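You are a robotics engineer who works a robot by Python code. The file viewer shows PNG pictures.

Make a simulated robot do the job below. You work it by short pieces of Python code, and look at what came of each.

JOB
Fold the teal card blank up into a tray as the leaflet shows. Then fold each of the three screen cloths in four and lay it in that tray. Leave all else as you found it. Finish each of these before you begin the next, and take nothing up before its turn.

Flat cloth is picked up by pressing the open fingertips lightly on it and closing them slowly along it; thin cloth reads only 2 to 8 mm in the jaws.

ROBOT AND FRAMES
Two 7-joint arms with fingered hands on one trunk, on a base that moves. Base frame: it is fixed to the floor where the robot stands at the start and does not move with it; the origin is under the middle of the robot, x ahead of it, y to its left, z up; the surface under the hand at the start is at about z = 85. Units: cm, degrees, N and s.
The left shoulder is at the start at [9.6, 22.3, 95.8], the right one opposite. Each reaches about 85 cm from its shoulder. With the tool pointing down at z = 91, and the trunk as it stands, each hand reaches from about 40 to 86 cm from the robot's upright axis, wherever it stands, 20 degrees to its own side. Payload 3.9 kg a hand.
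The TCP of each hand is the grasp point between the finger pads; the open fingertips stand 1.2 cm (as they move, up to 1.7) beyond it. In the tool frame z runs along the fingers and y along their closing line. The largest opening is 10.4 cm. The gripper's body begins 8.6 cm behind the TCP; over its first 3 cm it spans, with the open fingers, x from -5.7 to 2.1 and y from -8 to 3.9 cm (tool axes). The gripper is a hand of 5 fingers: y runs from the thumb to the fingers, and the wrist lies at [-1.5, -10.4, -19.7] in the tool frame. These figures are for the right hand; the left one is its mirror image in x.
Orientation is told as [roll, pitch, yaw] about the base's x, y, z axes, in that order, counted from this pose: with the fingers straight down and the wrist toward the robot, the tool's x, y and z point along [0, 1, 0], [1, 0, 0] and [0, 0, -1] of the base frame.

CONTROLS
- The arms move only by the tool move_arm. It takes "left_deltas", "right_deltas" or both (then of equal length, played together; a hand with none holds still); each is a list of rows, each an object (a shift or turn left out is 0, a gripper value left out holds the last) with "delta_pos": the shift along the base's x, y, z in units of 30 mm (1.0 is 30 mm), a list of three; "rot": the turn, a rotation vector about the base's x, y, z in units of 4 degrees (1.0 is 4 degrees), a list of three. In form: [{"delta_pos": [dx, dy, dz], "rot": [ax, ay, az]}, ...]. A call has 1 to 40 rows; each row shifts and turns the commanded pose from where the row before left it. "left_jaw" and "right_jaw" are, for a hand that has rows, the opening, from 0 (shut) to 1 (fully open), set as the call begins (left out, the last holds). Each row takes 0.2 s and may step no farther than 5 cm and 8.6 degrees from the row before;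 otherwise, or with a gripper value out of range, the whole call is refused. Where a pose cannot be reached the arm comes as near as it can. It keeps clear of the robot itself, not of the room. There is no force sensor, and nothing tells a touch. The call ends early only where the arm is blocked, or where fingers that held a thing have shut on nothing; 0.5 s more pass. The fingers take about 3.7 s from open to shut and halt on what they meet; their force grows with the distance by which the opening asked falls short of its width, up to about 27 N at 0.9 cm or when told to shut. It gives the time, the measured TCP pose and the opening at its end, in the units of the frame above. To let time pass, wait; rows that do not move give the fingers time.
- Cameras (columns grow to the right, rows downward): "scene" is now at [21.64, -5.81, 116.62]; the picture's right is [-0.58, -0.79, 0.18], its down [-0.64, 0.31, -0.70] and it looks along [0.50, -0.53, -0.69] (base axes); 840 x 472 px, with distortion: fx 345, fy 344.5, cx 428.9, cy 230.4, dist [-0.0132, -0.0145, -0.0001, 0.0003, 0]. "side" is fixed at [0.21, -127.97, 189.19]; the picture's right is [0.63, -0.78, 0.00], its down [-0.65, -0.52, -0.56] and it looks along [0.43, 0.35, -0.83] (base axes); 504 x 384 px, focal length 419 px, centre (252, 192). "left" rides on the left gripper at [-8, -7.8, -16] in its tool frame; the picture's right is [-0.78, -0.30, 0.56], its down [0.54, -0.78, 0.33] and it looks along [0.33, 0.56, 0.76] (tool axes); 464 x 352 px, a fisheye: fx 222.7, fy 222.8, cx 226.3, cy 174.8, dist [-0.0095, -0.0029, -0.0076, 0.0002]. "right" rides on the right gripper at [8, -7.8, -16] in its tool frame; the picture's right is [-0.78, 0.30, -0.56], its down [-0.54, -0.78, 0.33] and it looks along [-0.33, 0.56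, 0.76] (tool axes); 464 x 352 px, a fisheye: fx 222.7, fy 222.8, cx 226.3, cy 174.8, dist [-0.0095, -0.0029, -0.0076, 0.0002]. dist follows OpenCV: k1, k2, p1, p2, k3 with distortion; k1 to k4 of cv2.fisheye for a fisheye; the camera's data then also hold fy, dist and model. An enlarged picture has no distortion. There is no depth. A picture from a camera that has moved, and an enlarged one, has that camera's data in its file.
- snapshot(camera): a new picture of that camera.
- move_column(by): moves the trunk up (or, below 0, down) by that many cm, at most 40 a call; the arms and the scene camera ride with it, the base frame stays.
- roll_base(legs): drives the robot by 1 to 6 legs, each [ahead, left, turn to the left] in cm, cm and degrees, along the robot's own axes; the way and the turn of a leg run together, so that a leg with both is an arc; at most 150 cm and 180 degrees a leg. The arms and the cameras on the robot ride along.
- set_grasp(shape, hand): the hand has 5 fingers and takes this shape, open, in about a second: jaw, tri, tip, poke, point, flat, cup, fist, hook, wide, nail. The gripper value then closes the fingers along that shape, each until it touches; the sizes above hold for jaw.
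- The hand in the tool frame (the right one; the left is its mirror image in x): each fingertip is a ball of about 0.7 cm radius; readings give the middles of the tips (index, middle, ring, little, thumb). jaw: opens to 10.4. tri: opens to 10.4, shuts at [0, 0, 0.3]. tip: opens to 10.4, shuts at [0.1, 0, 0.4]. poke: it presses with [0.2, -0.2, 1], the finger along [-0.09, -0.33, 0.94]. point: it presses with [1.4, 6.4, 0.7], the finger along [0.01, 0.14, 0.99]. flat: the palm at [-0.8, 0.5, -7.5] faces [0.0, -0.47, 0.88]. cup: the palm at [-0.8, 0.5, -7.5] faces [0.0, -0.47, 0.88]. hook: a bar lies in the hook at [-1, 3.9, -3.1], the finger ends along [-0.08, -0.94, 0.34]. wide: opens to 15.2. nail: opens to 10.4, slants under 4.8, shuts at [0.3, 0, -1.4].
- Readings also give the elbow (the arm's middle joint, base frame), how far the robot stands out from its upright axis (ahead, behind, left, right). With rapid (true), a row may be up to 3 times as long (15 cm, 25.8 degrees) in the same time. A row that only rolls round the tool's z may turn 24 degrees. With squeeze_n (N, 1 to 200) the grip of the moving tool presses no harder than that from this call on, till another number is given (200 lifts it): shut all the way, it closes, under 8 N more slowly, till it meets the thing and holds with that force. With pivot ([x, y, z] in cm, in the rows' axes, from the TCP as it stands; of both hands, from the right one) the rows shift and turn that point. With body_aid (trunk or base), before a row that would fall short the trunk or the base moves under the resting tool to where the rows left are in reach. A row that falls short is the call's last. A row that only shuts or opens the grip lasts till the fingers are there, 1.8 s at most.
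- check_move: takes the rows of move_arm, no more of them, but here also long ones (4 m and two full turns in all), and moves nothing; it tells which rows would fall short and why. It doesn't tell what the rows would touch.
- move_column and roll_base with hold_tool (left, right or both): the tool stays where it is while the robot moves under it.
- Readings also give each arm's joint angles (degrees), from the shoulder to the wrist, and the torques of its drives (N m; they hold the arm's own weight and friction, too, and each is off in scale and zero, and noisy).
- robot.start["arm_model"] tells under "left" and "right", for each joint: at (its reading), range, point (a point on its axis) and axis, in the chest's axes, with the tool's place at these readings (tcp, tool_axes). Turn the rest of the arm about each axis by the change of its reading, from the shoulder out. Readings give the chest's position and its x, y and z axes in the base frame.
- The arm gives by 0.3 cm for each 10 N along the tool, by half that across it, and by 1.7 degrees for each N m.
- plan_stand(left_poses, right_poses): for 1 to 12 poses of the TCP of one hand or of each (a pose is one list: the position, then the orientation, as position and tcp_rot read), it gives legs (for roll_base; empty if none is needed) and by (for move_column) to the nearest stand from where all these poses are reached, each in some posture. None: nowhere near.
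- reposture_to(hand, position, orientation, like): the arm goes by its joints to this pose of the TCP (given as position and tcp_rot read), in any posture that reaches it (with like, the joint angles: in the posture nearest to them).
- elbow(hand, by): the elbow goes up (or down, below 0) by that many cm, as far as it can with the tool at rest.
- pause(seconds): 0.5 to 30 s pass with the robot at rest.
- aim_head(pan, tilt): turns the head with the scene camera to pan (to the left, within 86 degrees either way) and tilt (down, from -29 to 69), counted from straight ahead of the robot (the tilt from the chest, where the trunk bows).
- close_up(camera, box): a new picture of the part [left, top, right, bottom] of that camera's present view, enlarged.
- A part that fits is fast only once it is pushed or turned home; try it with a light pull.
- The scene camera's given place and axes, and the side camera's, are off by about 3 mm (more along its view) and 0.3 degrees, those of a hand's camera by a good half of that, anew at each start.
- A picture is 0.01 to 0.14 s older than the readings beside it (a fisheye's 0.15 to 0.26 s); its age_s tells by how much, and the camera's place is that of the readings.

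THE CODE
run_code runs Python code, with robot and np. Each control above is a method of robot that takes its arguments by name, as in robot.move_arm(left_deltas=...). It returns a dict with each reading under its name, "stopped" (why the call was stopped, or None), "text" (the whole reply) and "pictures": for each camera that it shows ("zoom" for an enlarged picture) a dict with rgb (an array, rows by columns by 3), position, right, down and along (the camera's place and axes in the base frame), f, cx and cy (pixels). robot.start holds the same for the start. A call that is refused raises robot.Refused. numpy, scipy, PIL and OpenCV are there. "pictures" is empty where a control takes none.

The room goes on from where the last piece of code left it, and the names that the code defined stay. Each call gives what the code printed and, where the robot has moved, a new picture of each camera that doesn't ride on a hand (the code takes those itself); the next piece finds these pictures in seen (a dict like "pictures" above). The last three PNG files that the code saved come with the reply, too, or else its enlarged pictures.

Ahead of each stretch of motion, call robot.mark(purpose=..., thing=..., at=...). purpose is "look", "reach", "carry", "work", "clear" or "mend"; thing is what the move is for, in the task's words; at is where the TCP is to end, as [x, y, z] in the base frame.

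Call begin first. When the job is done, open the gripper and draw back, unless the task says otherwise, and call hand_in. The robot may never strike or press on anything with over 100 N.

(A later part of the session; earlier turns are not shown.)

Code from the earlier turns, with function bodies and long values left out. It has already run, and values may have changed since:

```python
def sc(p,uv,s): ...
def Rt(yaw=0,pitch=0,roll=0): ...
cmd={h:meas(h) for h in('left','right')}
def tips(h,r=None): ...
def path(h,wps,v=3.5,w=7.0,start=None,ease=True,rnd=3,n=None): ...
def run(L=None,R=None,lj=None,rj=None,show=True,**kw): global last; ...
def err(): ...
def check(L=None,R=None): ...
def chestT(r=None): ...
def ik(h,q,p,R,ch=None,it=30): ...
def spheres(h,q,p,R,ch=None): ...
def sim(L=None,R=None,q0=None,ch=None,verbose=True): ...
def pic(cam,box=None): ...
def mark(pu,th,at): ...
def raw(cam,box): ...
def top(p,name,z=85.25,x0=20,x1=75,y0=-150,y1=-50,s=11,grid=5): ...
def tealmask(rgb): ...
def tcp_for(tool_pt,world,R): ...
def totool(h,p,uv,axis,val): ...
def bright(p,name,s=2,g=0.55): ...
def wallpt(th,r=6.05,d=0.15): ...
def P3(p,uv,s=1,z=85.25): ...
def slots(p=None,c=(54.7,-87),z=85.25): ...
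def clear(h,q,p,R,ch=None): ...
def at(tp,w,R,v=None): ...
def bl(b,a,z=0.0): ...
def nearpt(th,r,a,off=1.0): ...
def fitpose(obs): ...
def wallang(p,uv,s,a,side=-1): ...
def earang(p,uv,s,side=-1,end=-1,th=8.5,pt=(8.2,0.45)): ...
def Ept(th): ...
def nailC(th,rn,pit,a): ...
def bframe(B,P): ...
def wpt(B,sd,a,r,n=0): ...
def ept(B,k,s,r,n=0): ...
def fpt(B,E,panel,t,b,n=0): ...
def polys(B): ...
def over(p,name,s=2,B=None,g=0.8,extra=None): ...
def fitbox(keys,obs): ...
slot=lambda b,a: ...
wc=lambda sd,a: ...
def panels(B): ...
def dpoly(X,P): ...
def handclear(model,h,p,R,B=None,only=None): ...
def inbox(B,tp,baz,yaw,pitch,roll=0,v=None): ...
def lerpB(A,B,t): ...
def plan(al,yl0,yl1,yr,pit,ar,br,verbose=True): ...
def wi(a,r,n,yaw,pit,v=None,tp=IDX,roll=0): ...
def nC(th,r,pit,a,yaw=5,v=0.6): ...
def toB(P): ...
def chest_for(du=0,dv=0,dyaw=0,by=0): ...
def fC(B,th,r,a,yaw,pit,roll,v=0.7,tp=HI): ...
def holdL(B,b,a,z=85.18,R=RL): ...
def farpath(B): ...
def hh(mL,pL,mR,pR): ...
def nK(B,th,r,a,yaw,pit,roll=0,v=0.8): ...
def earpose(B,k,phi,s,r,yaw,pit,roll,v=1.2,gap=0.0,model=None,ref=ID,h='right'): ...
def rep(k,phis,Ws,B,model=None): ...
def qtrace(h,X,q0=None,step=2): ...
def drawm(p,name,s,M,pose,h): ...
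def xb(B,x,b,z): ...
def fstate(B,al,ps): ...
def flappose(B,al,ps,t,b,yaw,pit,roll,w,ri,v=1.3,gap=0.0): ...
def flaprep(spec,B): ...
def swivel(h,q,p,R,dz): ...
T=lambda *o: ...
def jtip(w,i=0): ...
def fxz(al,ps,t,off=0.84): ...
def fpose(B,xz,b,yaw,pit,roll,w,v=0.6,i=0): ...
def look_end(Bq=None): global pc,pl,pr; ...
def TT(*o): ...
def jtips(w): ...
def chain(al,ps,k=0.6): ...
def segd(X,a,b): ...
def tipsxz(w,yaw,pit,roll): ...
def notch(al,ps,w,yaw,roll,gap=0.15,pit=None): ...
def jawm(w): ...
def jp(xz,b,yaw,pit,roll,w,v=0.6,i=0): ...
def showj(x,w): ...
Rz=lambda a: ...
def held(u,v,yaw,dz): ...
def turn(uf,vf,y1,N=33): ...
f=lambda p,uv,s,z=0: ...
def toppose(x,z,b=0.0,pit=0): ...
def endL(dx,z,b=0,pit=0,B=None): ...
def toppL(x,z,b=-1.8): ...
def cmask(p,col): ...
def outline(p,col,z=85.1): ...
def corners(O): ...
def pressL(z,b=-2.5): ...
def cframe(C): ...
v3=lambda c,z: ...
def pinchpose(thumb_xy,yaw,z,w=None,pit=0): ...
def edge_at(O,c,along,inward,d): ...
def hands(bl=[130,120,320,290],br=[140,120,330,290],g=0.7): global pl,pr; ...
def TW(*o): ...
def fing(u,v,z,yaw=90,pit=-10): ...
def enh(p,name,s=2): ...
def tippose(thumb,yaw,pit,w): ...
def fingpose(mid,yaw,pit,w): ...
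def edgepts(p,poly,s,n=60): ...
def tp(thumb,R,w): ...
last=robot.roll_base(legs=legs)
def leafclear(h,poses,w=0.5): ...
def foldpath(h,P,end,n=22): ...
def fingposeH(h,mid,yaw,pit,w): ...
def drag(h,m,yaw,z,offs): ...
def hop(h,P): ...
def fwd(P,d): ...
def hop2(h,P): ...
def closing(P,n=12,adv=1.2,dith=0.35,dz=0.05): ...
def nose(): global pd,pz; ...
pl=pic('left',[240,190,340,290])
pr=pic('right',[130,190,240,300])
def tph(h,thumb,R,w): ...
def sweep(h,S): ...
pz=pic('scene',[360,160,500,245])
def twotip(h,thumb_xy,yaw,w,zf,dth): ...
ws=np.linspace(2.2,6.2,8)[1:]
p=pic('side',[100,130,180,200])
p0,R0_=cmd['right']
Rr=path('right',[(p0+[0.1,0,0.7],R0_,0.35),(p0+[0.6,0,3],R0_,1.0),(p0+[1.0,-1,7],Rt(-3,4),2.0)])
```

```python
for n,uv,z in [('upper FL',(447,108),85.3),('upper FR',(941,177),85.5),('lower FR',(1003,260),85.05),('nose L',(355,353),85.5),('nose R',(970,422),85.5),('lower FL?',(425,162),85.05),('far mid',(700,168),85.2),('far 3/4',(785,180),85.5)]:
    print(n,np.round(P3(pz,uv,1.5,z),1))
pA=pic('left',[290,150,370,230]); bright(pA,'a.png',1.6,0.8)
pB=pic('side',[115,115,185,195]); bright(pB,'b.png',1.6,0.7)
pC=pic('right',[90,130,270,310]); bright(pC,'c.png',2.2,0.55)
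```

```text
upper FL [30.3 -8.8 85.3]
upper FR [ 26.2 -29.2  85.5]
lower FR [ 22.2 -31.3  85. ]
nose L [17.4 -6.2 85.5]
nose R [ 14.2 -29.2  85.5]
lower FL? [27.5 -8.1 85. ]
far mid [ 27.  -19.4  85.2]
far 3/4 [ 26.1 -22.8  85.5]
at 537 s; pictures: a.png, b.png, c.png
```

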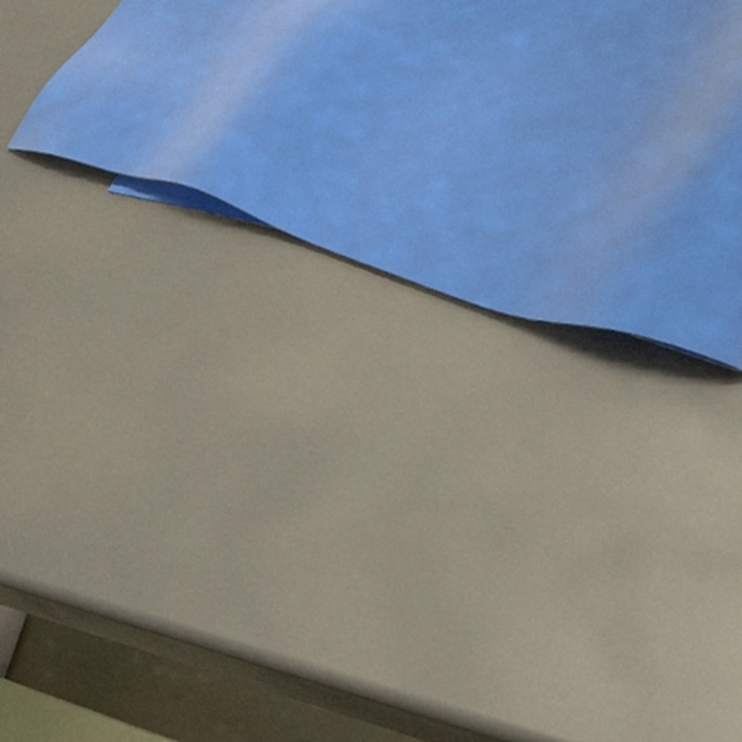

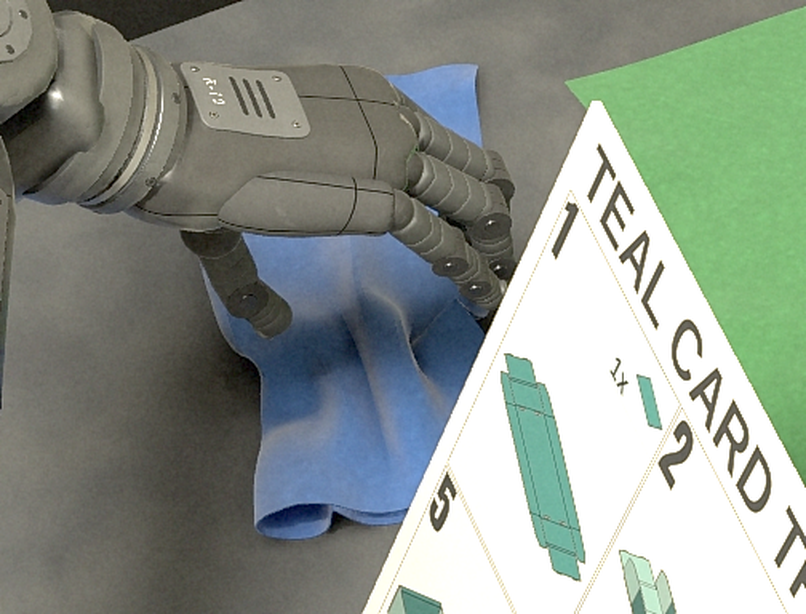

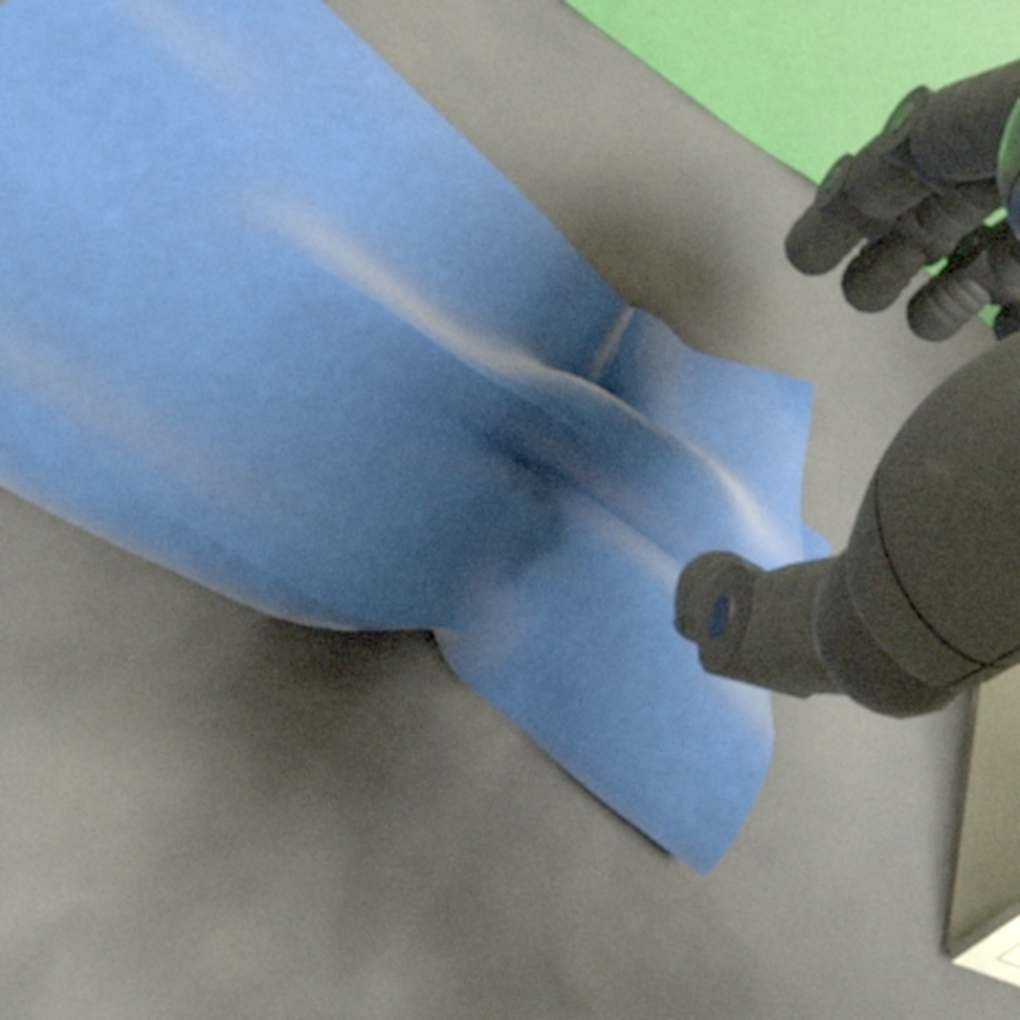

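```python
print('upFL',TW((pz,(447,108),1.5),(pA,(8,149),1.6),(pB,(477,65),1.6)))
print('loFL',P3(pA,(108,191),1.6,85.03))
print('upFR',TW((pz,(941,177),1.5),(pC,(812,383),2.2)))
print('loFR',TW((pz,(1003,260),1.5),(pC,(833,549),2.2)))
print('noseR',TW((pz,(970,422),1.5),(pC,(706,874),2.2),(pB,(255,522),1.6)))
for uv in [(258,520),(290,505),(330,506),(330,525),(290,538),(380,512),(380,526)]:
    o,d=sc(pB,uv,1.6)[0:2] if False else (None,None)
print('lower ridge top', TW((pz,(985,349),1.5),(pB,(331,508),1.6)))
```

```text
upFL (array([30.66, -8.77, 85.08]), array([0.11, 0.13, 0.04]))
loFL [28.35 -8.08 85.03]
upFR (array([ 26.3 , -29.2 ,  85.42]), array([0.01, 0.01]))
loFR (array([ 21.94, -31.23,  85.39]), array([0.02, 0.02]))
noseR (array([ 13.7 , -28.94,  86.46]), array([0.17, 0.04, 0.19]))
lower ridge top (array([ 16.67, -29.79,  86.69]), array([0.04, 0.04]))
at 537 s; pictures: none, as the robot has not moved
```

```python
w=5.9
F0=fingposeH('right',(16.9,-24.2,85.47),-6,-4,w); F1=fingposeH('right',(14.2,-25.2,85.47),-6,-4,w)
Rr=path('right',[(F0[0]+[0.3,0,3.2],F0[1],2.5),(F0[0],F0[1],0.9),(F0[0]+[-0.1,0,0],F0[1],0.1),(F1[0],F1[1],0.6),(F1[0]+[-0.05,0,0],F1[1],0.05),(F1[0]+[0,0,3],F1[1],1.2),((4,-34,100),Rt(10,15),3.5)])
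sim(None,Rr)
for yaw in (-90,-100,-105):
  for roll in (0,):
    Lr=path('left',[((19.5,-19.5,93),Rt(yaw,0,roll)),((19.5,-19.5,85.8),Rt(yaw,0,roll))])
    c=dict(cmd); cmd['right']=Rr[-1]; sim(Lr,None); cmd.update(c)
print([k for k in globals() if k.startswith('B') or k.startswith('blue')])
```

```text
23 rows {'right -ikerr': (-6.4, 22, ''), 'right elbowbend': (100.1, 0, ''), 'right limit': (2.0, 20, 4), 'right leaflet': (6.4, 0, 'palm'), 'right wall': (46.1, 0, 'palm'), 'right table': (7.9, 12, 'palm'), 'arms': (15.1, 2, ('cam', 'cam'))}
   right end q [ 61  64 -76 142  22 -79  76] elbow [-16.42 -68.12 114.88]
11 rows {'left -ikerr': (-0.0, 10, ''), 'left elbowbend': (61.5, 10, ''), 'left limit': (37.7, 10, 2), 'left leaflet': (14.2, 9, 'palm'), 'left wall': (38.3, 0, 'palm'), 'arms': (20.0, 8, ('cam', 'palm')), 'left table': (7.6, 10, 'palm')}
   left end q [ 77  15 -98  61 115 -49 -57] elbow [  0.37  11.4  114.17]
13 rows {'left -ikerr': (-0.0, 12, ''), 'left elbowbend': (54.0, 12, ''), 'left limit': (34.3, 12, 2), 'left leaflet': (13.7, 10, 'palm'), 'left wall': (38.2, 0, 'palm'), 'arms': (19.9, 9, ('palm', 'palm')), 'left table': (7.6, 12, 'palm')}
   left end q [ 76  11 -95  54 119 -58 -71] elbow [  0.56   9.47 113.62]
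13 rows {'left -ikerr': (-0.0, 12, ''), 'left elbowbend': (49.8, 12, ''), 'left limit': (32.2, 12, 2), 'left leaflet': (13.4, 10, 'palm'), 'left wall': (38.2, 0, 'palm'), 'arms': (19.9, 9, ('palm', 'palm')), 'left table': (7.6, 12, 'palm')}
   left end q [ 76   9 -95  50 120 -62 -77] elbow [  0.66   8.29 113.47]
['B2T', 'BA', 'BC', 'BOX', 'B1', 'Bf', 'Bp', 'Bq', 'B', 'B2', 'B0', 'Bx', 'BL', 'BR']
at 537 s; pictures: none, as the robot has not moved
```

```python
for pk in [((7,-36,93),Rt(20,-3)),((8,-35,92),Rt(25,0)),((6,-36,92),Rt(40,0))]:
    Rr=path('right',[(F0[0]+[0.3,0,3.2],F0[1],2.5),(F0[0],F0[1],0.9),(F0[0]+[-0.1,0,0],F0[1],0.1),(F1[0],F1[1],0.6),(F1[0]+[-0.05,0,0],F1[1],0.05),(F1[0]+[0,0,3],F1[1],1.2),(pk[0],pk[1],3.0)])
    sim(None,Rr)
print([np.round(p,1).tolist() for p,_ in Rr])
```

```text
23 rows {'right -ikerr': (-0.0, 22, ''), 'right elbowbend': (100.1, 0, ''), 'right limit': (15.1, 22, 4), 'right leaflet': (6.4, 0, 'palm'), 'right wall': (46.1, 0, 'palm'), 'right table': (7.9, 13, 'palm'), 'arms': (15.1, 2, ('cam', 'cam'))}
   right end q [ 62  62 -77 129  46 -66  52] elbow [-15.38 -67.46 114.46]
23 rows {'right -ikerr': (-0.0, 22, ''), 'right elbowbend': (100.1, 0, ''), 'right limit': (17.1, 22, 4), 'right leaflet': (6.4, 0, 'palm'), 'right wall': (46.1, 0, 'palm'), 'right table': (7.9, 13, 'palm'), 'arms': (15.1, 2, ('cam', 'cam'))}
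   right end q [ 62  61 -79 127  44 -59  48] elbow [-15.27 -67.32 114.19]
25 rows {'right -ikerr': (-0.0, 24, ''), 'right elbowbend': (100.1, 0, ''), 'right limit': (17.0, 22, 4), 'right leaflet': (6.4, 0, 'palm'), 'right wall': (46.1, 0, 'palm'), 'right table': (7.9, 12, 'palm'), 'arms': (15.1, 2, ('cam', 'cam'))}
   right end q [ 64  67 -81 127  56 -49  27] elbow [-17.55 -68.92 115.98]
[[20.6, -24.6, 92.5], [19.1, -24.4, 91.8], [16.9, -24.1, 90.8], [15.0, -23.8, 89.8], [13.9, -23.6, 88.9], [13.5, -23.6, 88.0], [13.4, -23.6, 87.1], [13.3, -23.6, 86.5], [13.1, -23.6, 86.1], [12.7, -23.8, 86.1], [12.2, -24.0, 86.1], [11.6, -24.2, 86.1], [11.1, -24.4, 86.1], [10.7, -24.5, 86.2], [10.6, -24.6, 86.7], [10.6, -24.6, 87.5], [10.4, -25.0, 88.5], [10.1, -25.9, 89.3], [9.5, -27.4, 89.8], [8.8, -29.2, 90.3], [8.1, -30.9, 90.7], [7.4, -32.6, 91.1], [6.7, -34.3, 91.6], [6.2, -35.4, 91.9], [6.0, -36.0, 92.0]]
at 537 s; pictures: none, as the robot has not moved
```

```python
Rr=path('right',[(F0[0]+[0.3,0,3.2],F0[1],2.5),(F0[0],F0[1],0.9),(F0[0]+[-0.1,0,0],F0[1],0.07),(F1[0],F1[1],0.6),(F1[0]+[-0.05,0,0],F1[1],0.05),(F1[0]+[0,0,3],F1[1],1.2),((8,-35,92),Rt(25,0),3.0)])
mark('mend','blue screen cloth',F1[0])
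run(None,Rr)
pz=pic('scene',[360,160,510,250]); bright(pz,'a.png',1.4,0.8)
pd=pic('side',[105,110,185,200]); bright(pd,'b.png',1.8,0.8)
pA=pic('left',[280,90,420,230]); bright(pA,'c.png',1.6,0.8)
```

```text
t 542.5 chest [-34.8 -17.6 122.3]
  left [27.14  2.91 96.78] err [ 0.14 -0.09 -0.22] [ 0.14  0.14 -0.04] w 6.1 elb [ -7.57  27.75 121.2 ] q [  89   48 -101   80  108  -32  -24] tq [21.03  0.92  9.82  1.22]
  right [  8.04 -35.09  91.94] err [ 0.04 -0.09 -0.06] [-0.27  0.1  -0.14] w 6.05 elb [-15.07 -67.49 114.3 ] q [ 63  61 -80 127  43 -60  49] tq [10.32  2.65  5.7   1.98]
at 543 s; pictures: scene, side, a.png, b.png, c.png
```

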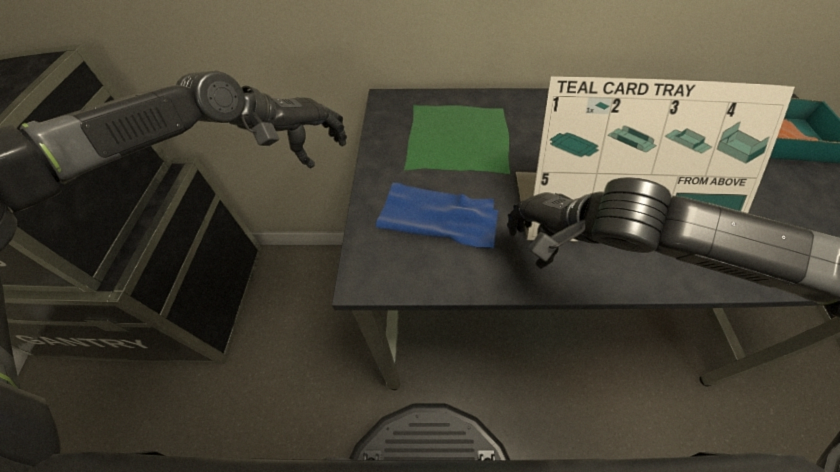

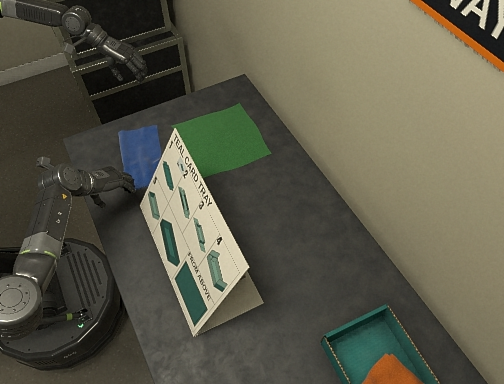

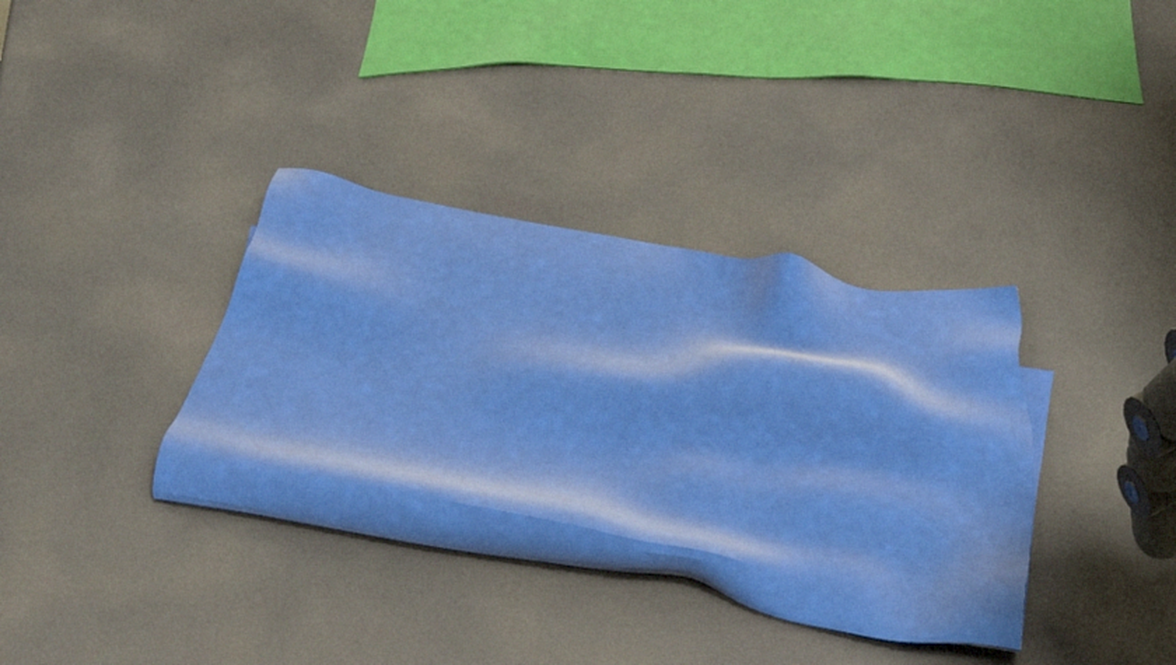

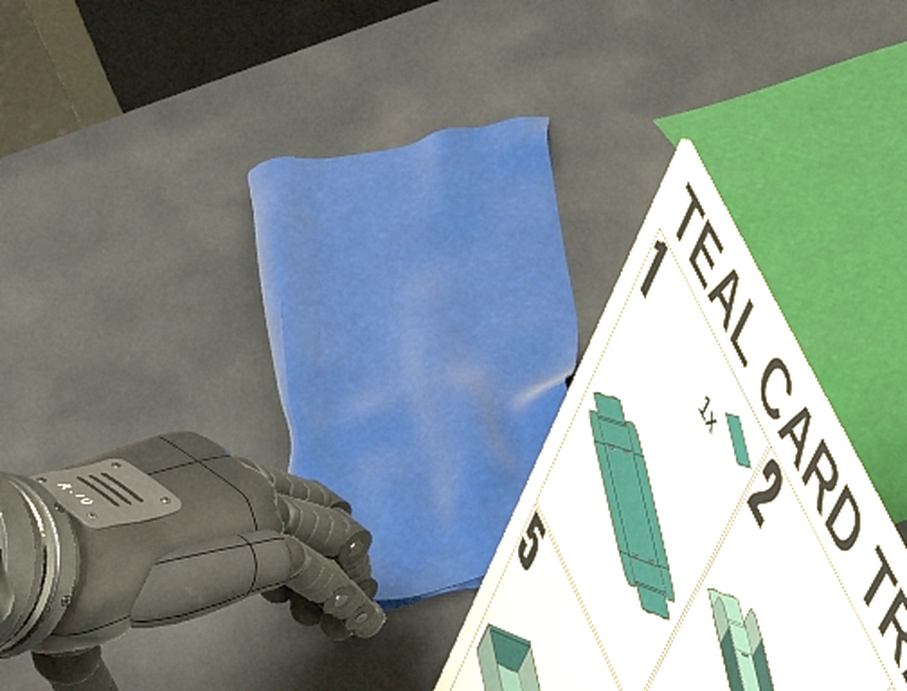

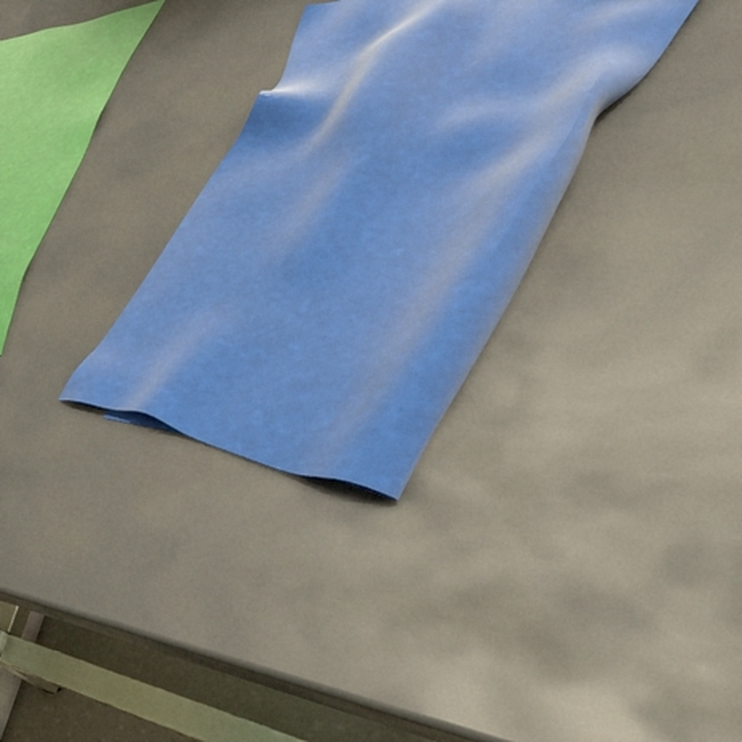

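```python
K={}
for n,uv,z in [('upFL',(277,170),85.1),('upFR',(1017,287),85.3),('loFR',(1053,371),85.05),('noseL',(153,497),85.5),('noseR',(1021,651),85.4),('loFL',(251,227),85.05),('midL',(212,360),85.1),('midRu',(1030,480),85.2),('midRl',(1041,480),85.05),('nose mid',(580,565),85.4),('far mid',(640,240),85.1),('bump',(790,252),86.2)]:
    K[n]=P3(pz,uv,1.4,z); print(n,np.round(K[n],1))
print(np.linalg.norm(K['loFR']-K['loFL']),np.linalg.norm(K['noseL']-K['noseR']),np.linalg.norm(K['upFR']-K['upFL']))
for a,b in [('loFL','loFR'),('noseL','noseR'),('upFL','upFR')]:
    d=K[b]-K[a]; print(np.degrees(np.arctan2(d[1],d[0])),(K[a]+K[b])/2)
for a,b in [('noseL','loFL'),('noseR','loFR'),('noseL','upFL'),('noseR','upFR')]:
    d=K[b]-K[a]; print(a,b,np.degrees(np.arctan2(d[1],d[0])),np.linalg.norm(d))
```

```text
upFL [29.5 -9.2 85.1]
upFR [ 24.5 -31.6  85.3]
loFR [ 21.5 -32.4  85. ]
noseL [16.6 -6.6 85.5]
noseR [ 11.6 -30.3  85.4]
loFL [27.2 -8.6 85. ]
midL [21.9 -7.8 85.1]
midRu [ 17.4 -31.2  85.2]
midRl [ 17.5 -31.6  85.1]
nose mid [ 14.4 -18.5  85.4]
far mid [ 26.6 -20.4  85.1]
bump [ 25.1 -24.8  86.2]
24.48091012096045 24.26595192243354 22.94624588502886
-103.440459459632 [ 24.32 -20.49  85.05]
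-102.08480561528648 [ 14.09 -18.45  85.45]
-102.589558103502 [ 26.99 -20.43  85.2 ]
noseL loFL -10.705415908707687 10.727410389029782
noseR loFR -11.803877126066794 10.141845301081919
noseL upFL -11.632195536895832 13.13365805491467
noseR upFR -5.79344577052816 13.00371621687121
at 543 s; pictures: none, as the robot has not moved
```

```python
YB=-102.3
cB=np.array([19.2,-19.6]); PB=(v3(cB,85.82),Rt(YB,0.1))
Lr=path('left',[(v3(cB+[0.4,2.0],91.5),Rt(YB+4,1)),(v3(cB,88.2),PB[1],1.6),(PB[0],PB[1],0.6)])
sim(Lr,None)
mark('reach','blue screen cloth',PB[0])
run(Lr,None,lj=5.5/10.4)
print(tips('left'),last['left_fingertips'])
def look2():
    global pz,pd,pl,pr
    pz=pic('scene',[360,160,510,260]); bright(pz,'a.png',1.3,0.7)
    pd=pic('side',[105,105,185,195]); bright(pd,'c.png',1.7,0.8)
    hands([100,100,340,340],[40,130,280,350])
look2()
```

```text
17 rows {'left -ikerr': (-0.0, 16, ''), 'left elbowbend': (52.9, 16, ''), 'left limit': (33.7, 16, 2), 'left leaflet': (13.6, 13, 'palm'), 'left wall': (38.3, 0, 'palm'), 'arms': (14.1, 11, ('palm', 'palm')), 'left table': (7.6, 16, 'palm')}
   left end q [ 76  11 -95  53 119 -59 -73] elbow [  0.49   9.06 113.58]
t 546.2 chest [-34.95 -17.73 122.33]
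  left [ 19.36 -19.84  86.29] err [ 0.16 -0.24  0.47] [-0.16 -0.27  0.26] w 5.51 elb [  0.51   9.02 114.  ] q [ 76  11 -95  53 120 -59 -73] tq [15.55  0.46  3.03  0.87]
  right [  7.95 -35.17  91.89] err [-0.05 -0.17 -0.11] [-0.22  0.01 -0.14] w 6.05 elb [-14.97 -67.46 114.3 ] q [ 63  60 -80 127  43 -60  49] tq [10.66  3.05  5.71  2.08]
[[ 18.07 -23.09  85.96]
 [ 19.68 -23.36  85.91]
 [ 21.39 -23.88  86.27]
 [ 22.82 -24.39  87.51]
 [ 20.14 -16.39  86.04]] [[-0.59, 3.44, 0.34], [1.04, 3.37, 0.4], [2.83, 3.52, 0.05], [4.34, 3.73, -1.18], [0.04, -3.54, 0.24]]
at 546 s; pictures: scene, side, a.png, c.png, b.png
```

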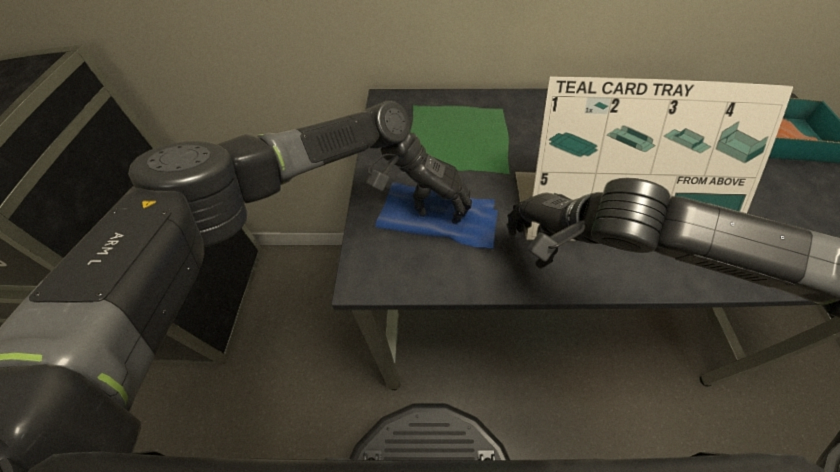

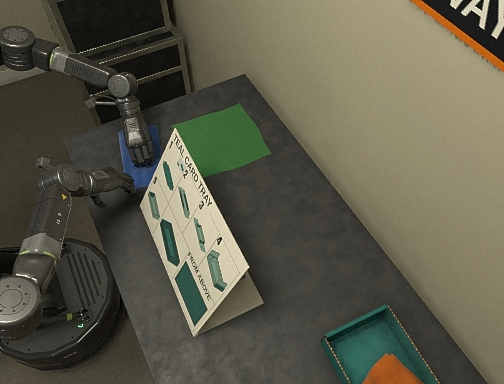

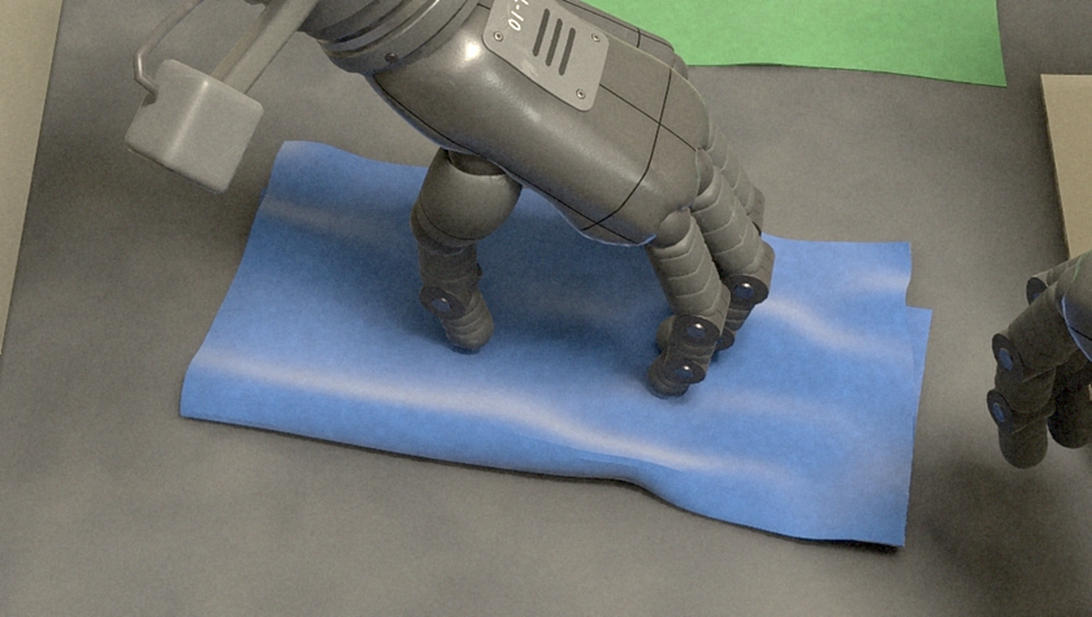

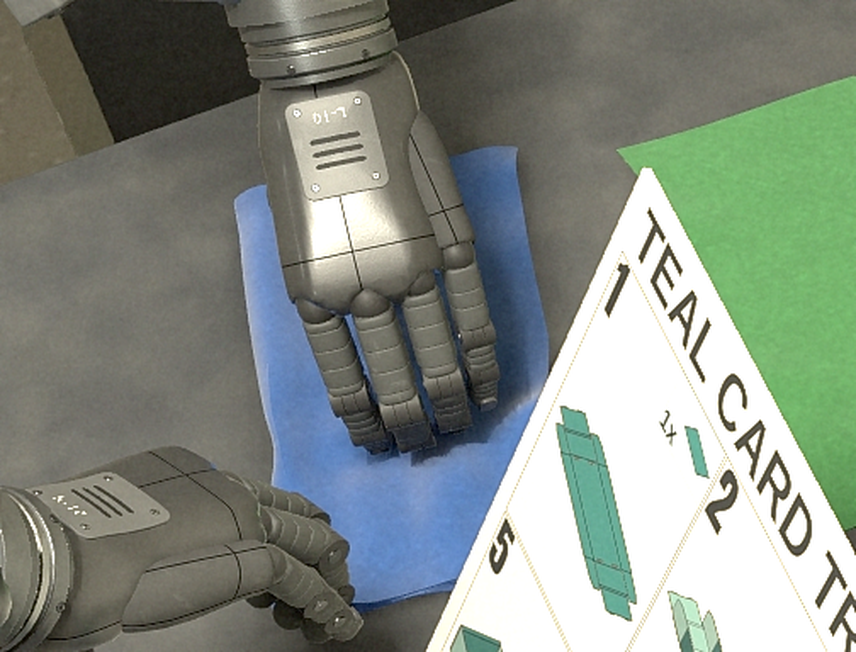

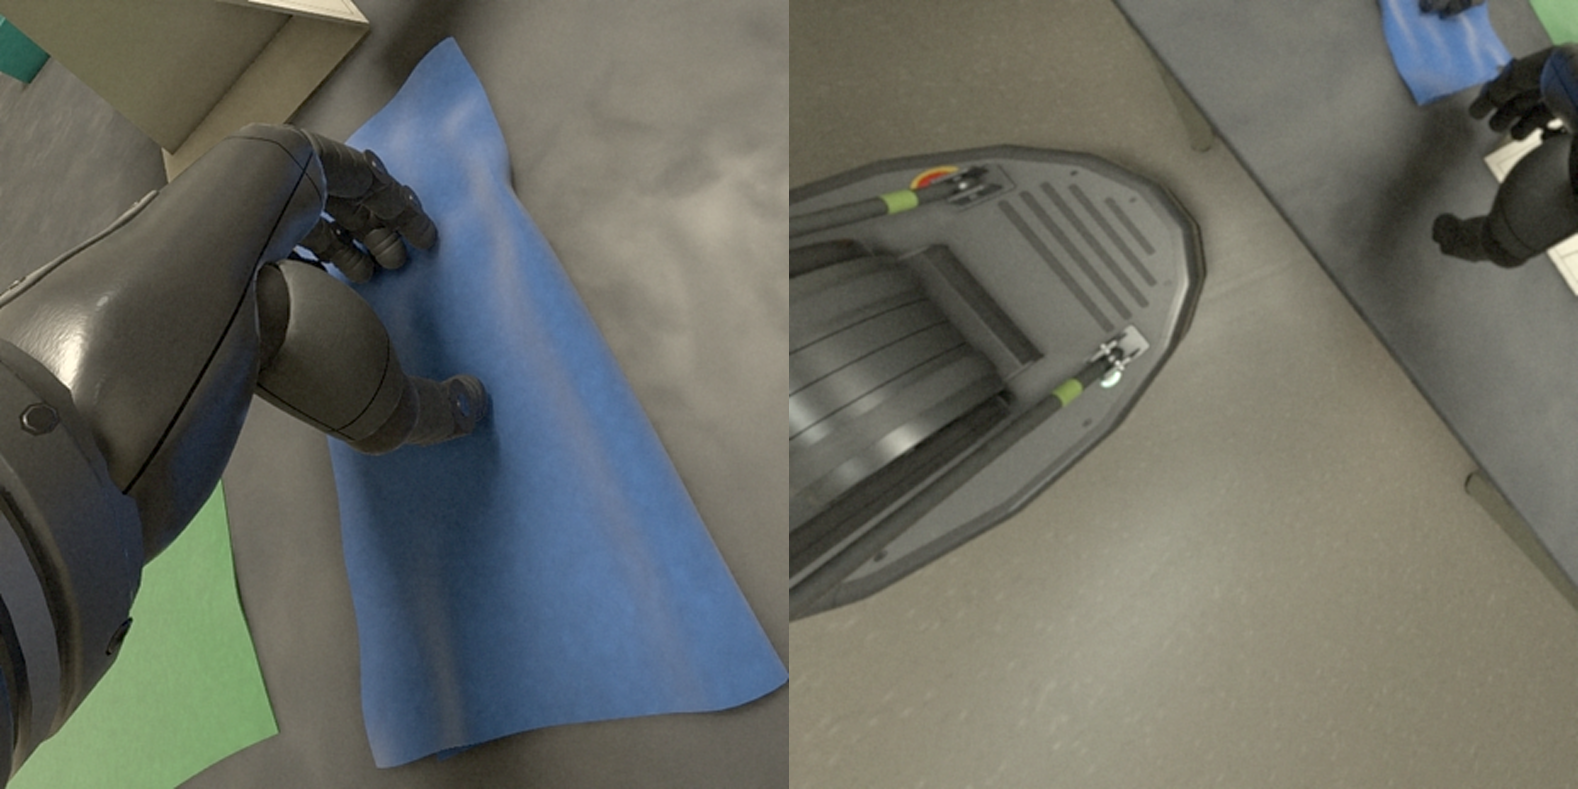

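```python
mark('work','blue screen cloth',PB[0])
run(closing(PB,n=15,adv=0.4),None,lj=0.0,squeeze_n=7.5)
print(tips('left'),last['left_fingertips'])
look2()
```

```text
t 549.4 chest [-34.92 -17.67 122.32]
  left [ 19.33 -20.09  86.34] err [ 0.22 -0.1   0.47] [ 0.56 -0.23 -0.04] w 0.0 elb [  0.57   8.61 114.1 ] q [ 76  10 -96  53 119 -59 -73] tq [14.56 -0.45  3.13  1.94]
  right [  7.97 -35.11  91.93] err [-0.03 -0.11 -0.07] [-0.22  0.01 -0.14] w 6.05 elb [-14.97 -67.46 114.3 ] q [ 63  60 -80 127  43 -60  49] tq [10.83  3.28  5.71  2.  ]
[[ 18.68 -20.41  85.96]
 [ 20.4  -20.29  85.86]
 [ 22.14 -20.72  86.33]
 [ 23.56 -21.16  87.51]
 [ 19.61 -18.73  85.99]] [[-0.57, 0.45, 0.38], [1.08, -0.03, 0.48], [2.87, 0.01, 0.01], [4.36, 0.13, -1.16], [-0.02, -1.39, 0.36]]
at 550 s; pictures: scene, side, a.png, c.png, b.png
```

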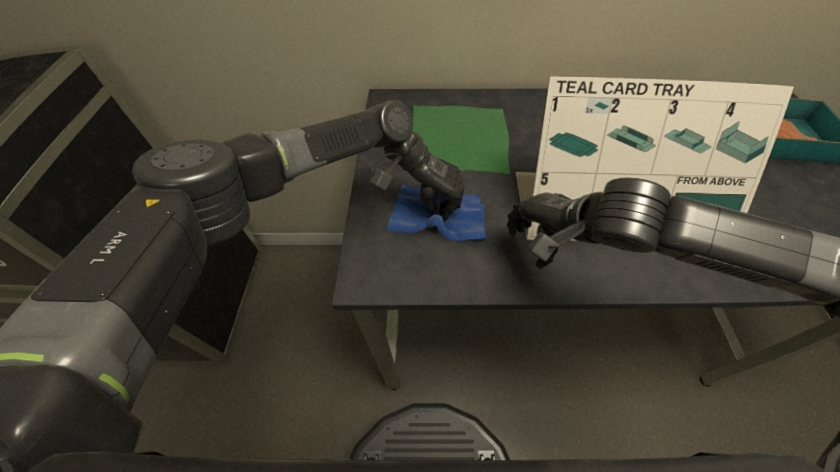

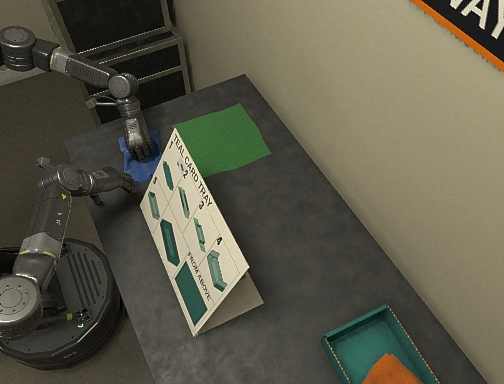

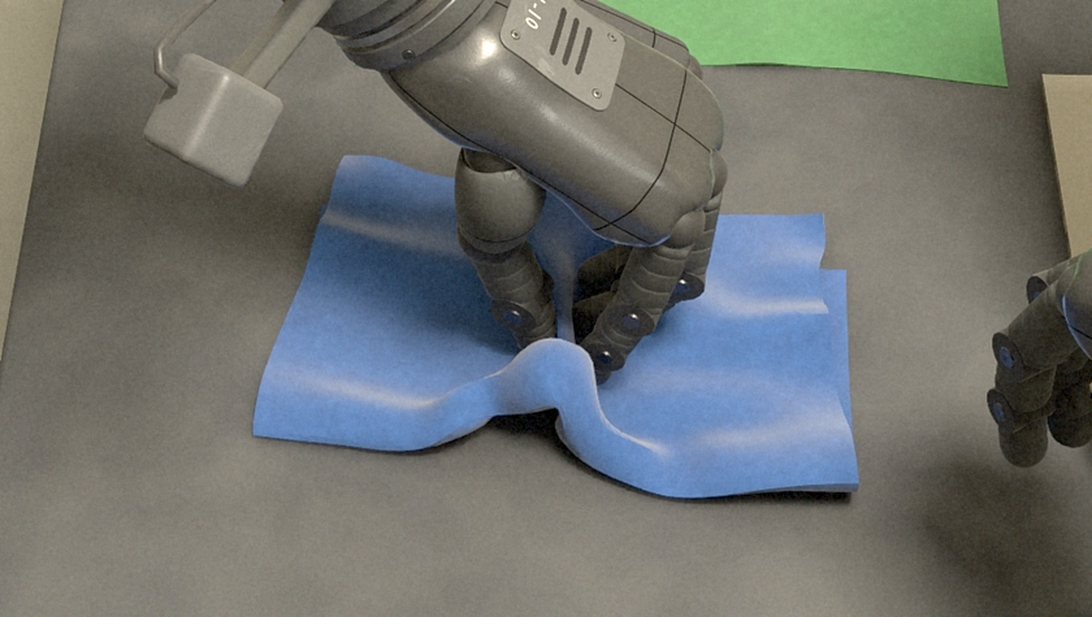

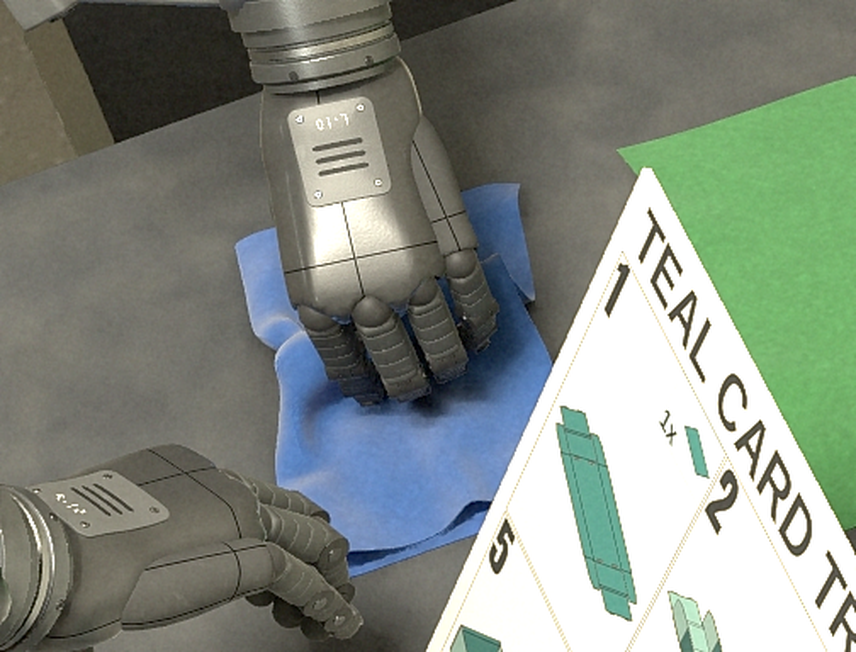

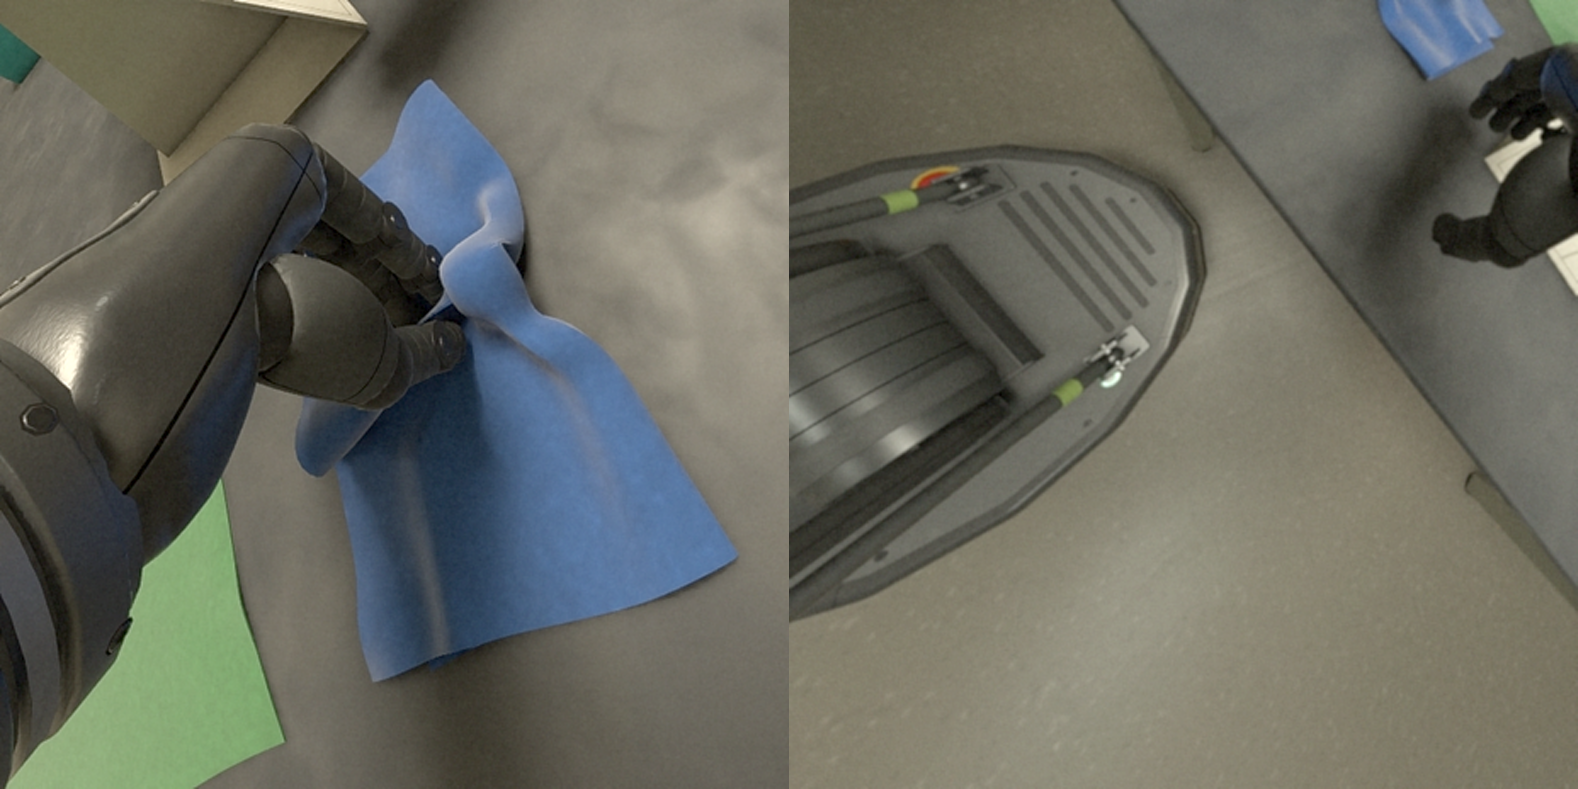

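```python
p0,R0_=cmd['left']
Lr=[(p0+[0,0,0.1],R0_),(p0+[0,0,0.3],R0_)]+path('left',[(p0+[0,0,1.5],R0_,0.5),(p0+[0,0,5.5],R0_,1.2)],start=(p0+[0,0,0.3],R0_))
mark('work','blue screen cloth',Lr[-1][0])
run(Lr,None,lj=0.0,squeeze_n=14)
print(last['left_fingertips'])
look2()
```

```text
t 552.7 chest [-34.76 -17.73 122.32]
  left [ 19.14 -20.02  91.13] err [ 0.03 -0.03 -0.24] [ 0.41  0.01 -0.14] w 0.0 elb [  0.89  10.16 116.5 ] q [ 81  13 -94  59 119 -62 -67] tq [23.12  0.52  8.06  2.18]
  right [  8.01 -35.14  91.89] err [ 0.01 -0.14 -0.11] [-0.17  0.14 -0.14] w 6.05 elb [-14.97 -67.46 114.3 ] q [ 63  61 -80 127  43 -60  49] tq [10.68  3.1   5.65  1.84]
[[-0.51, 0.36, 0.37], [1.21, 0.08, 0.52], [2.87, 0.01, 0.01], [4.36, 0.13, -1.16], [0.01, -1.09, 0.35]]
at 553 s; pictures: scene, side, a.png, c.png, b.png
```

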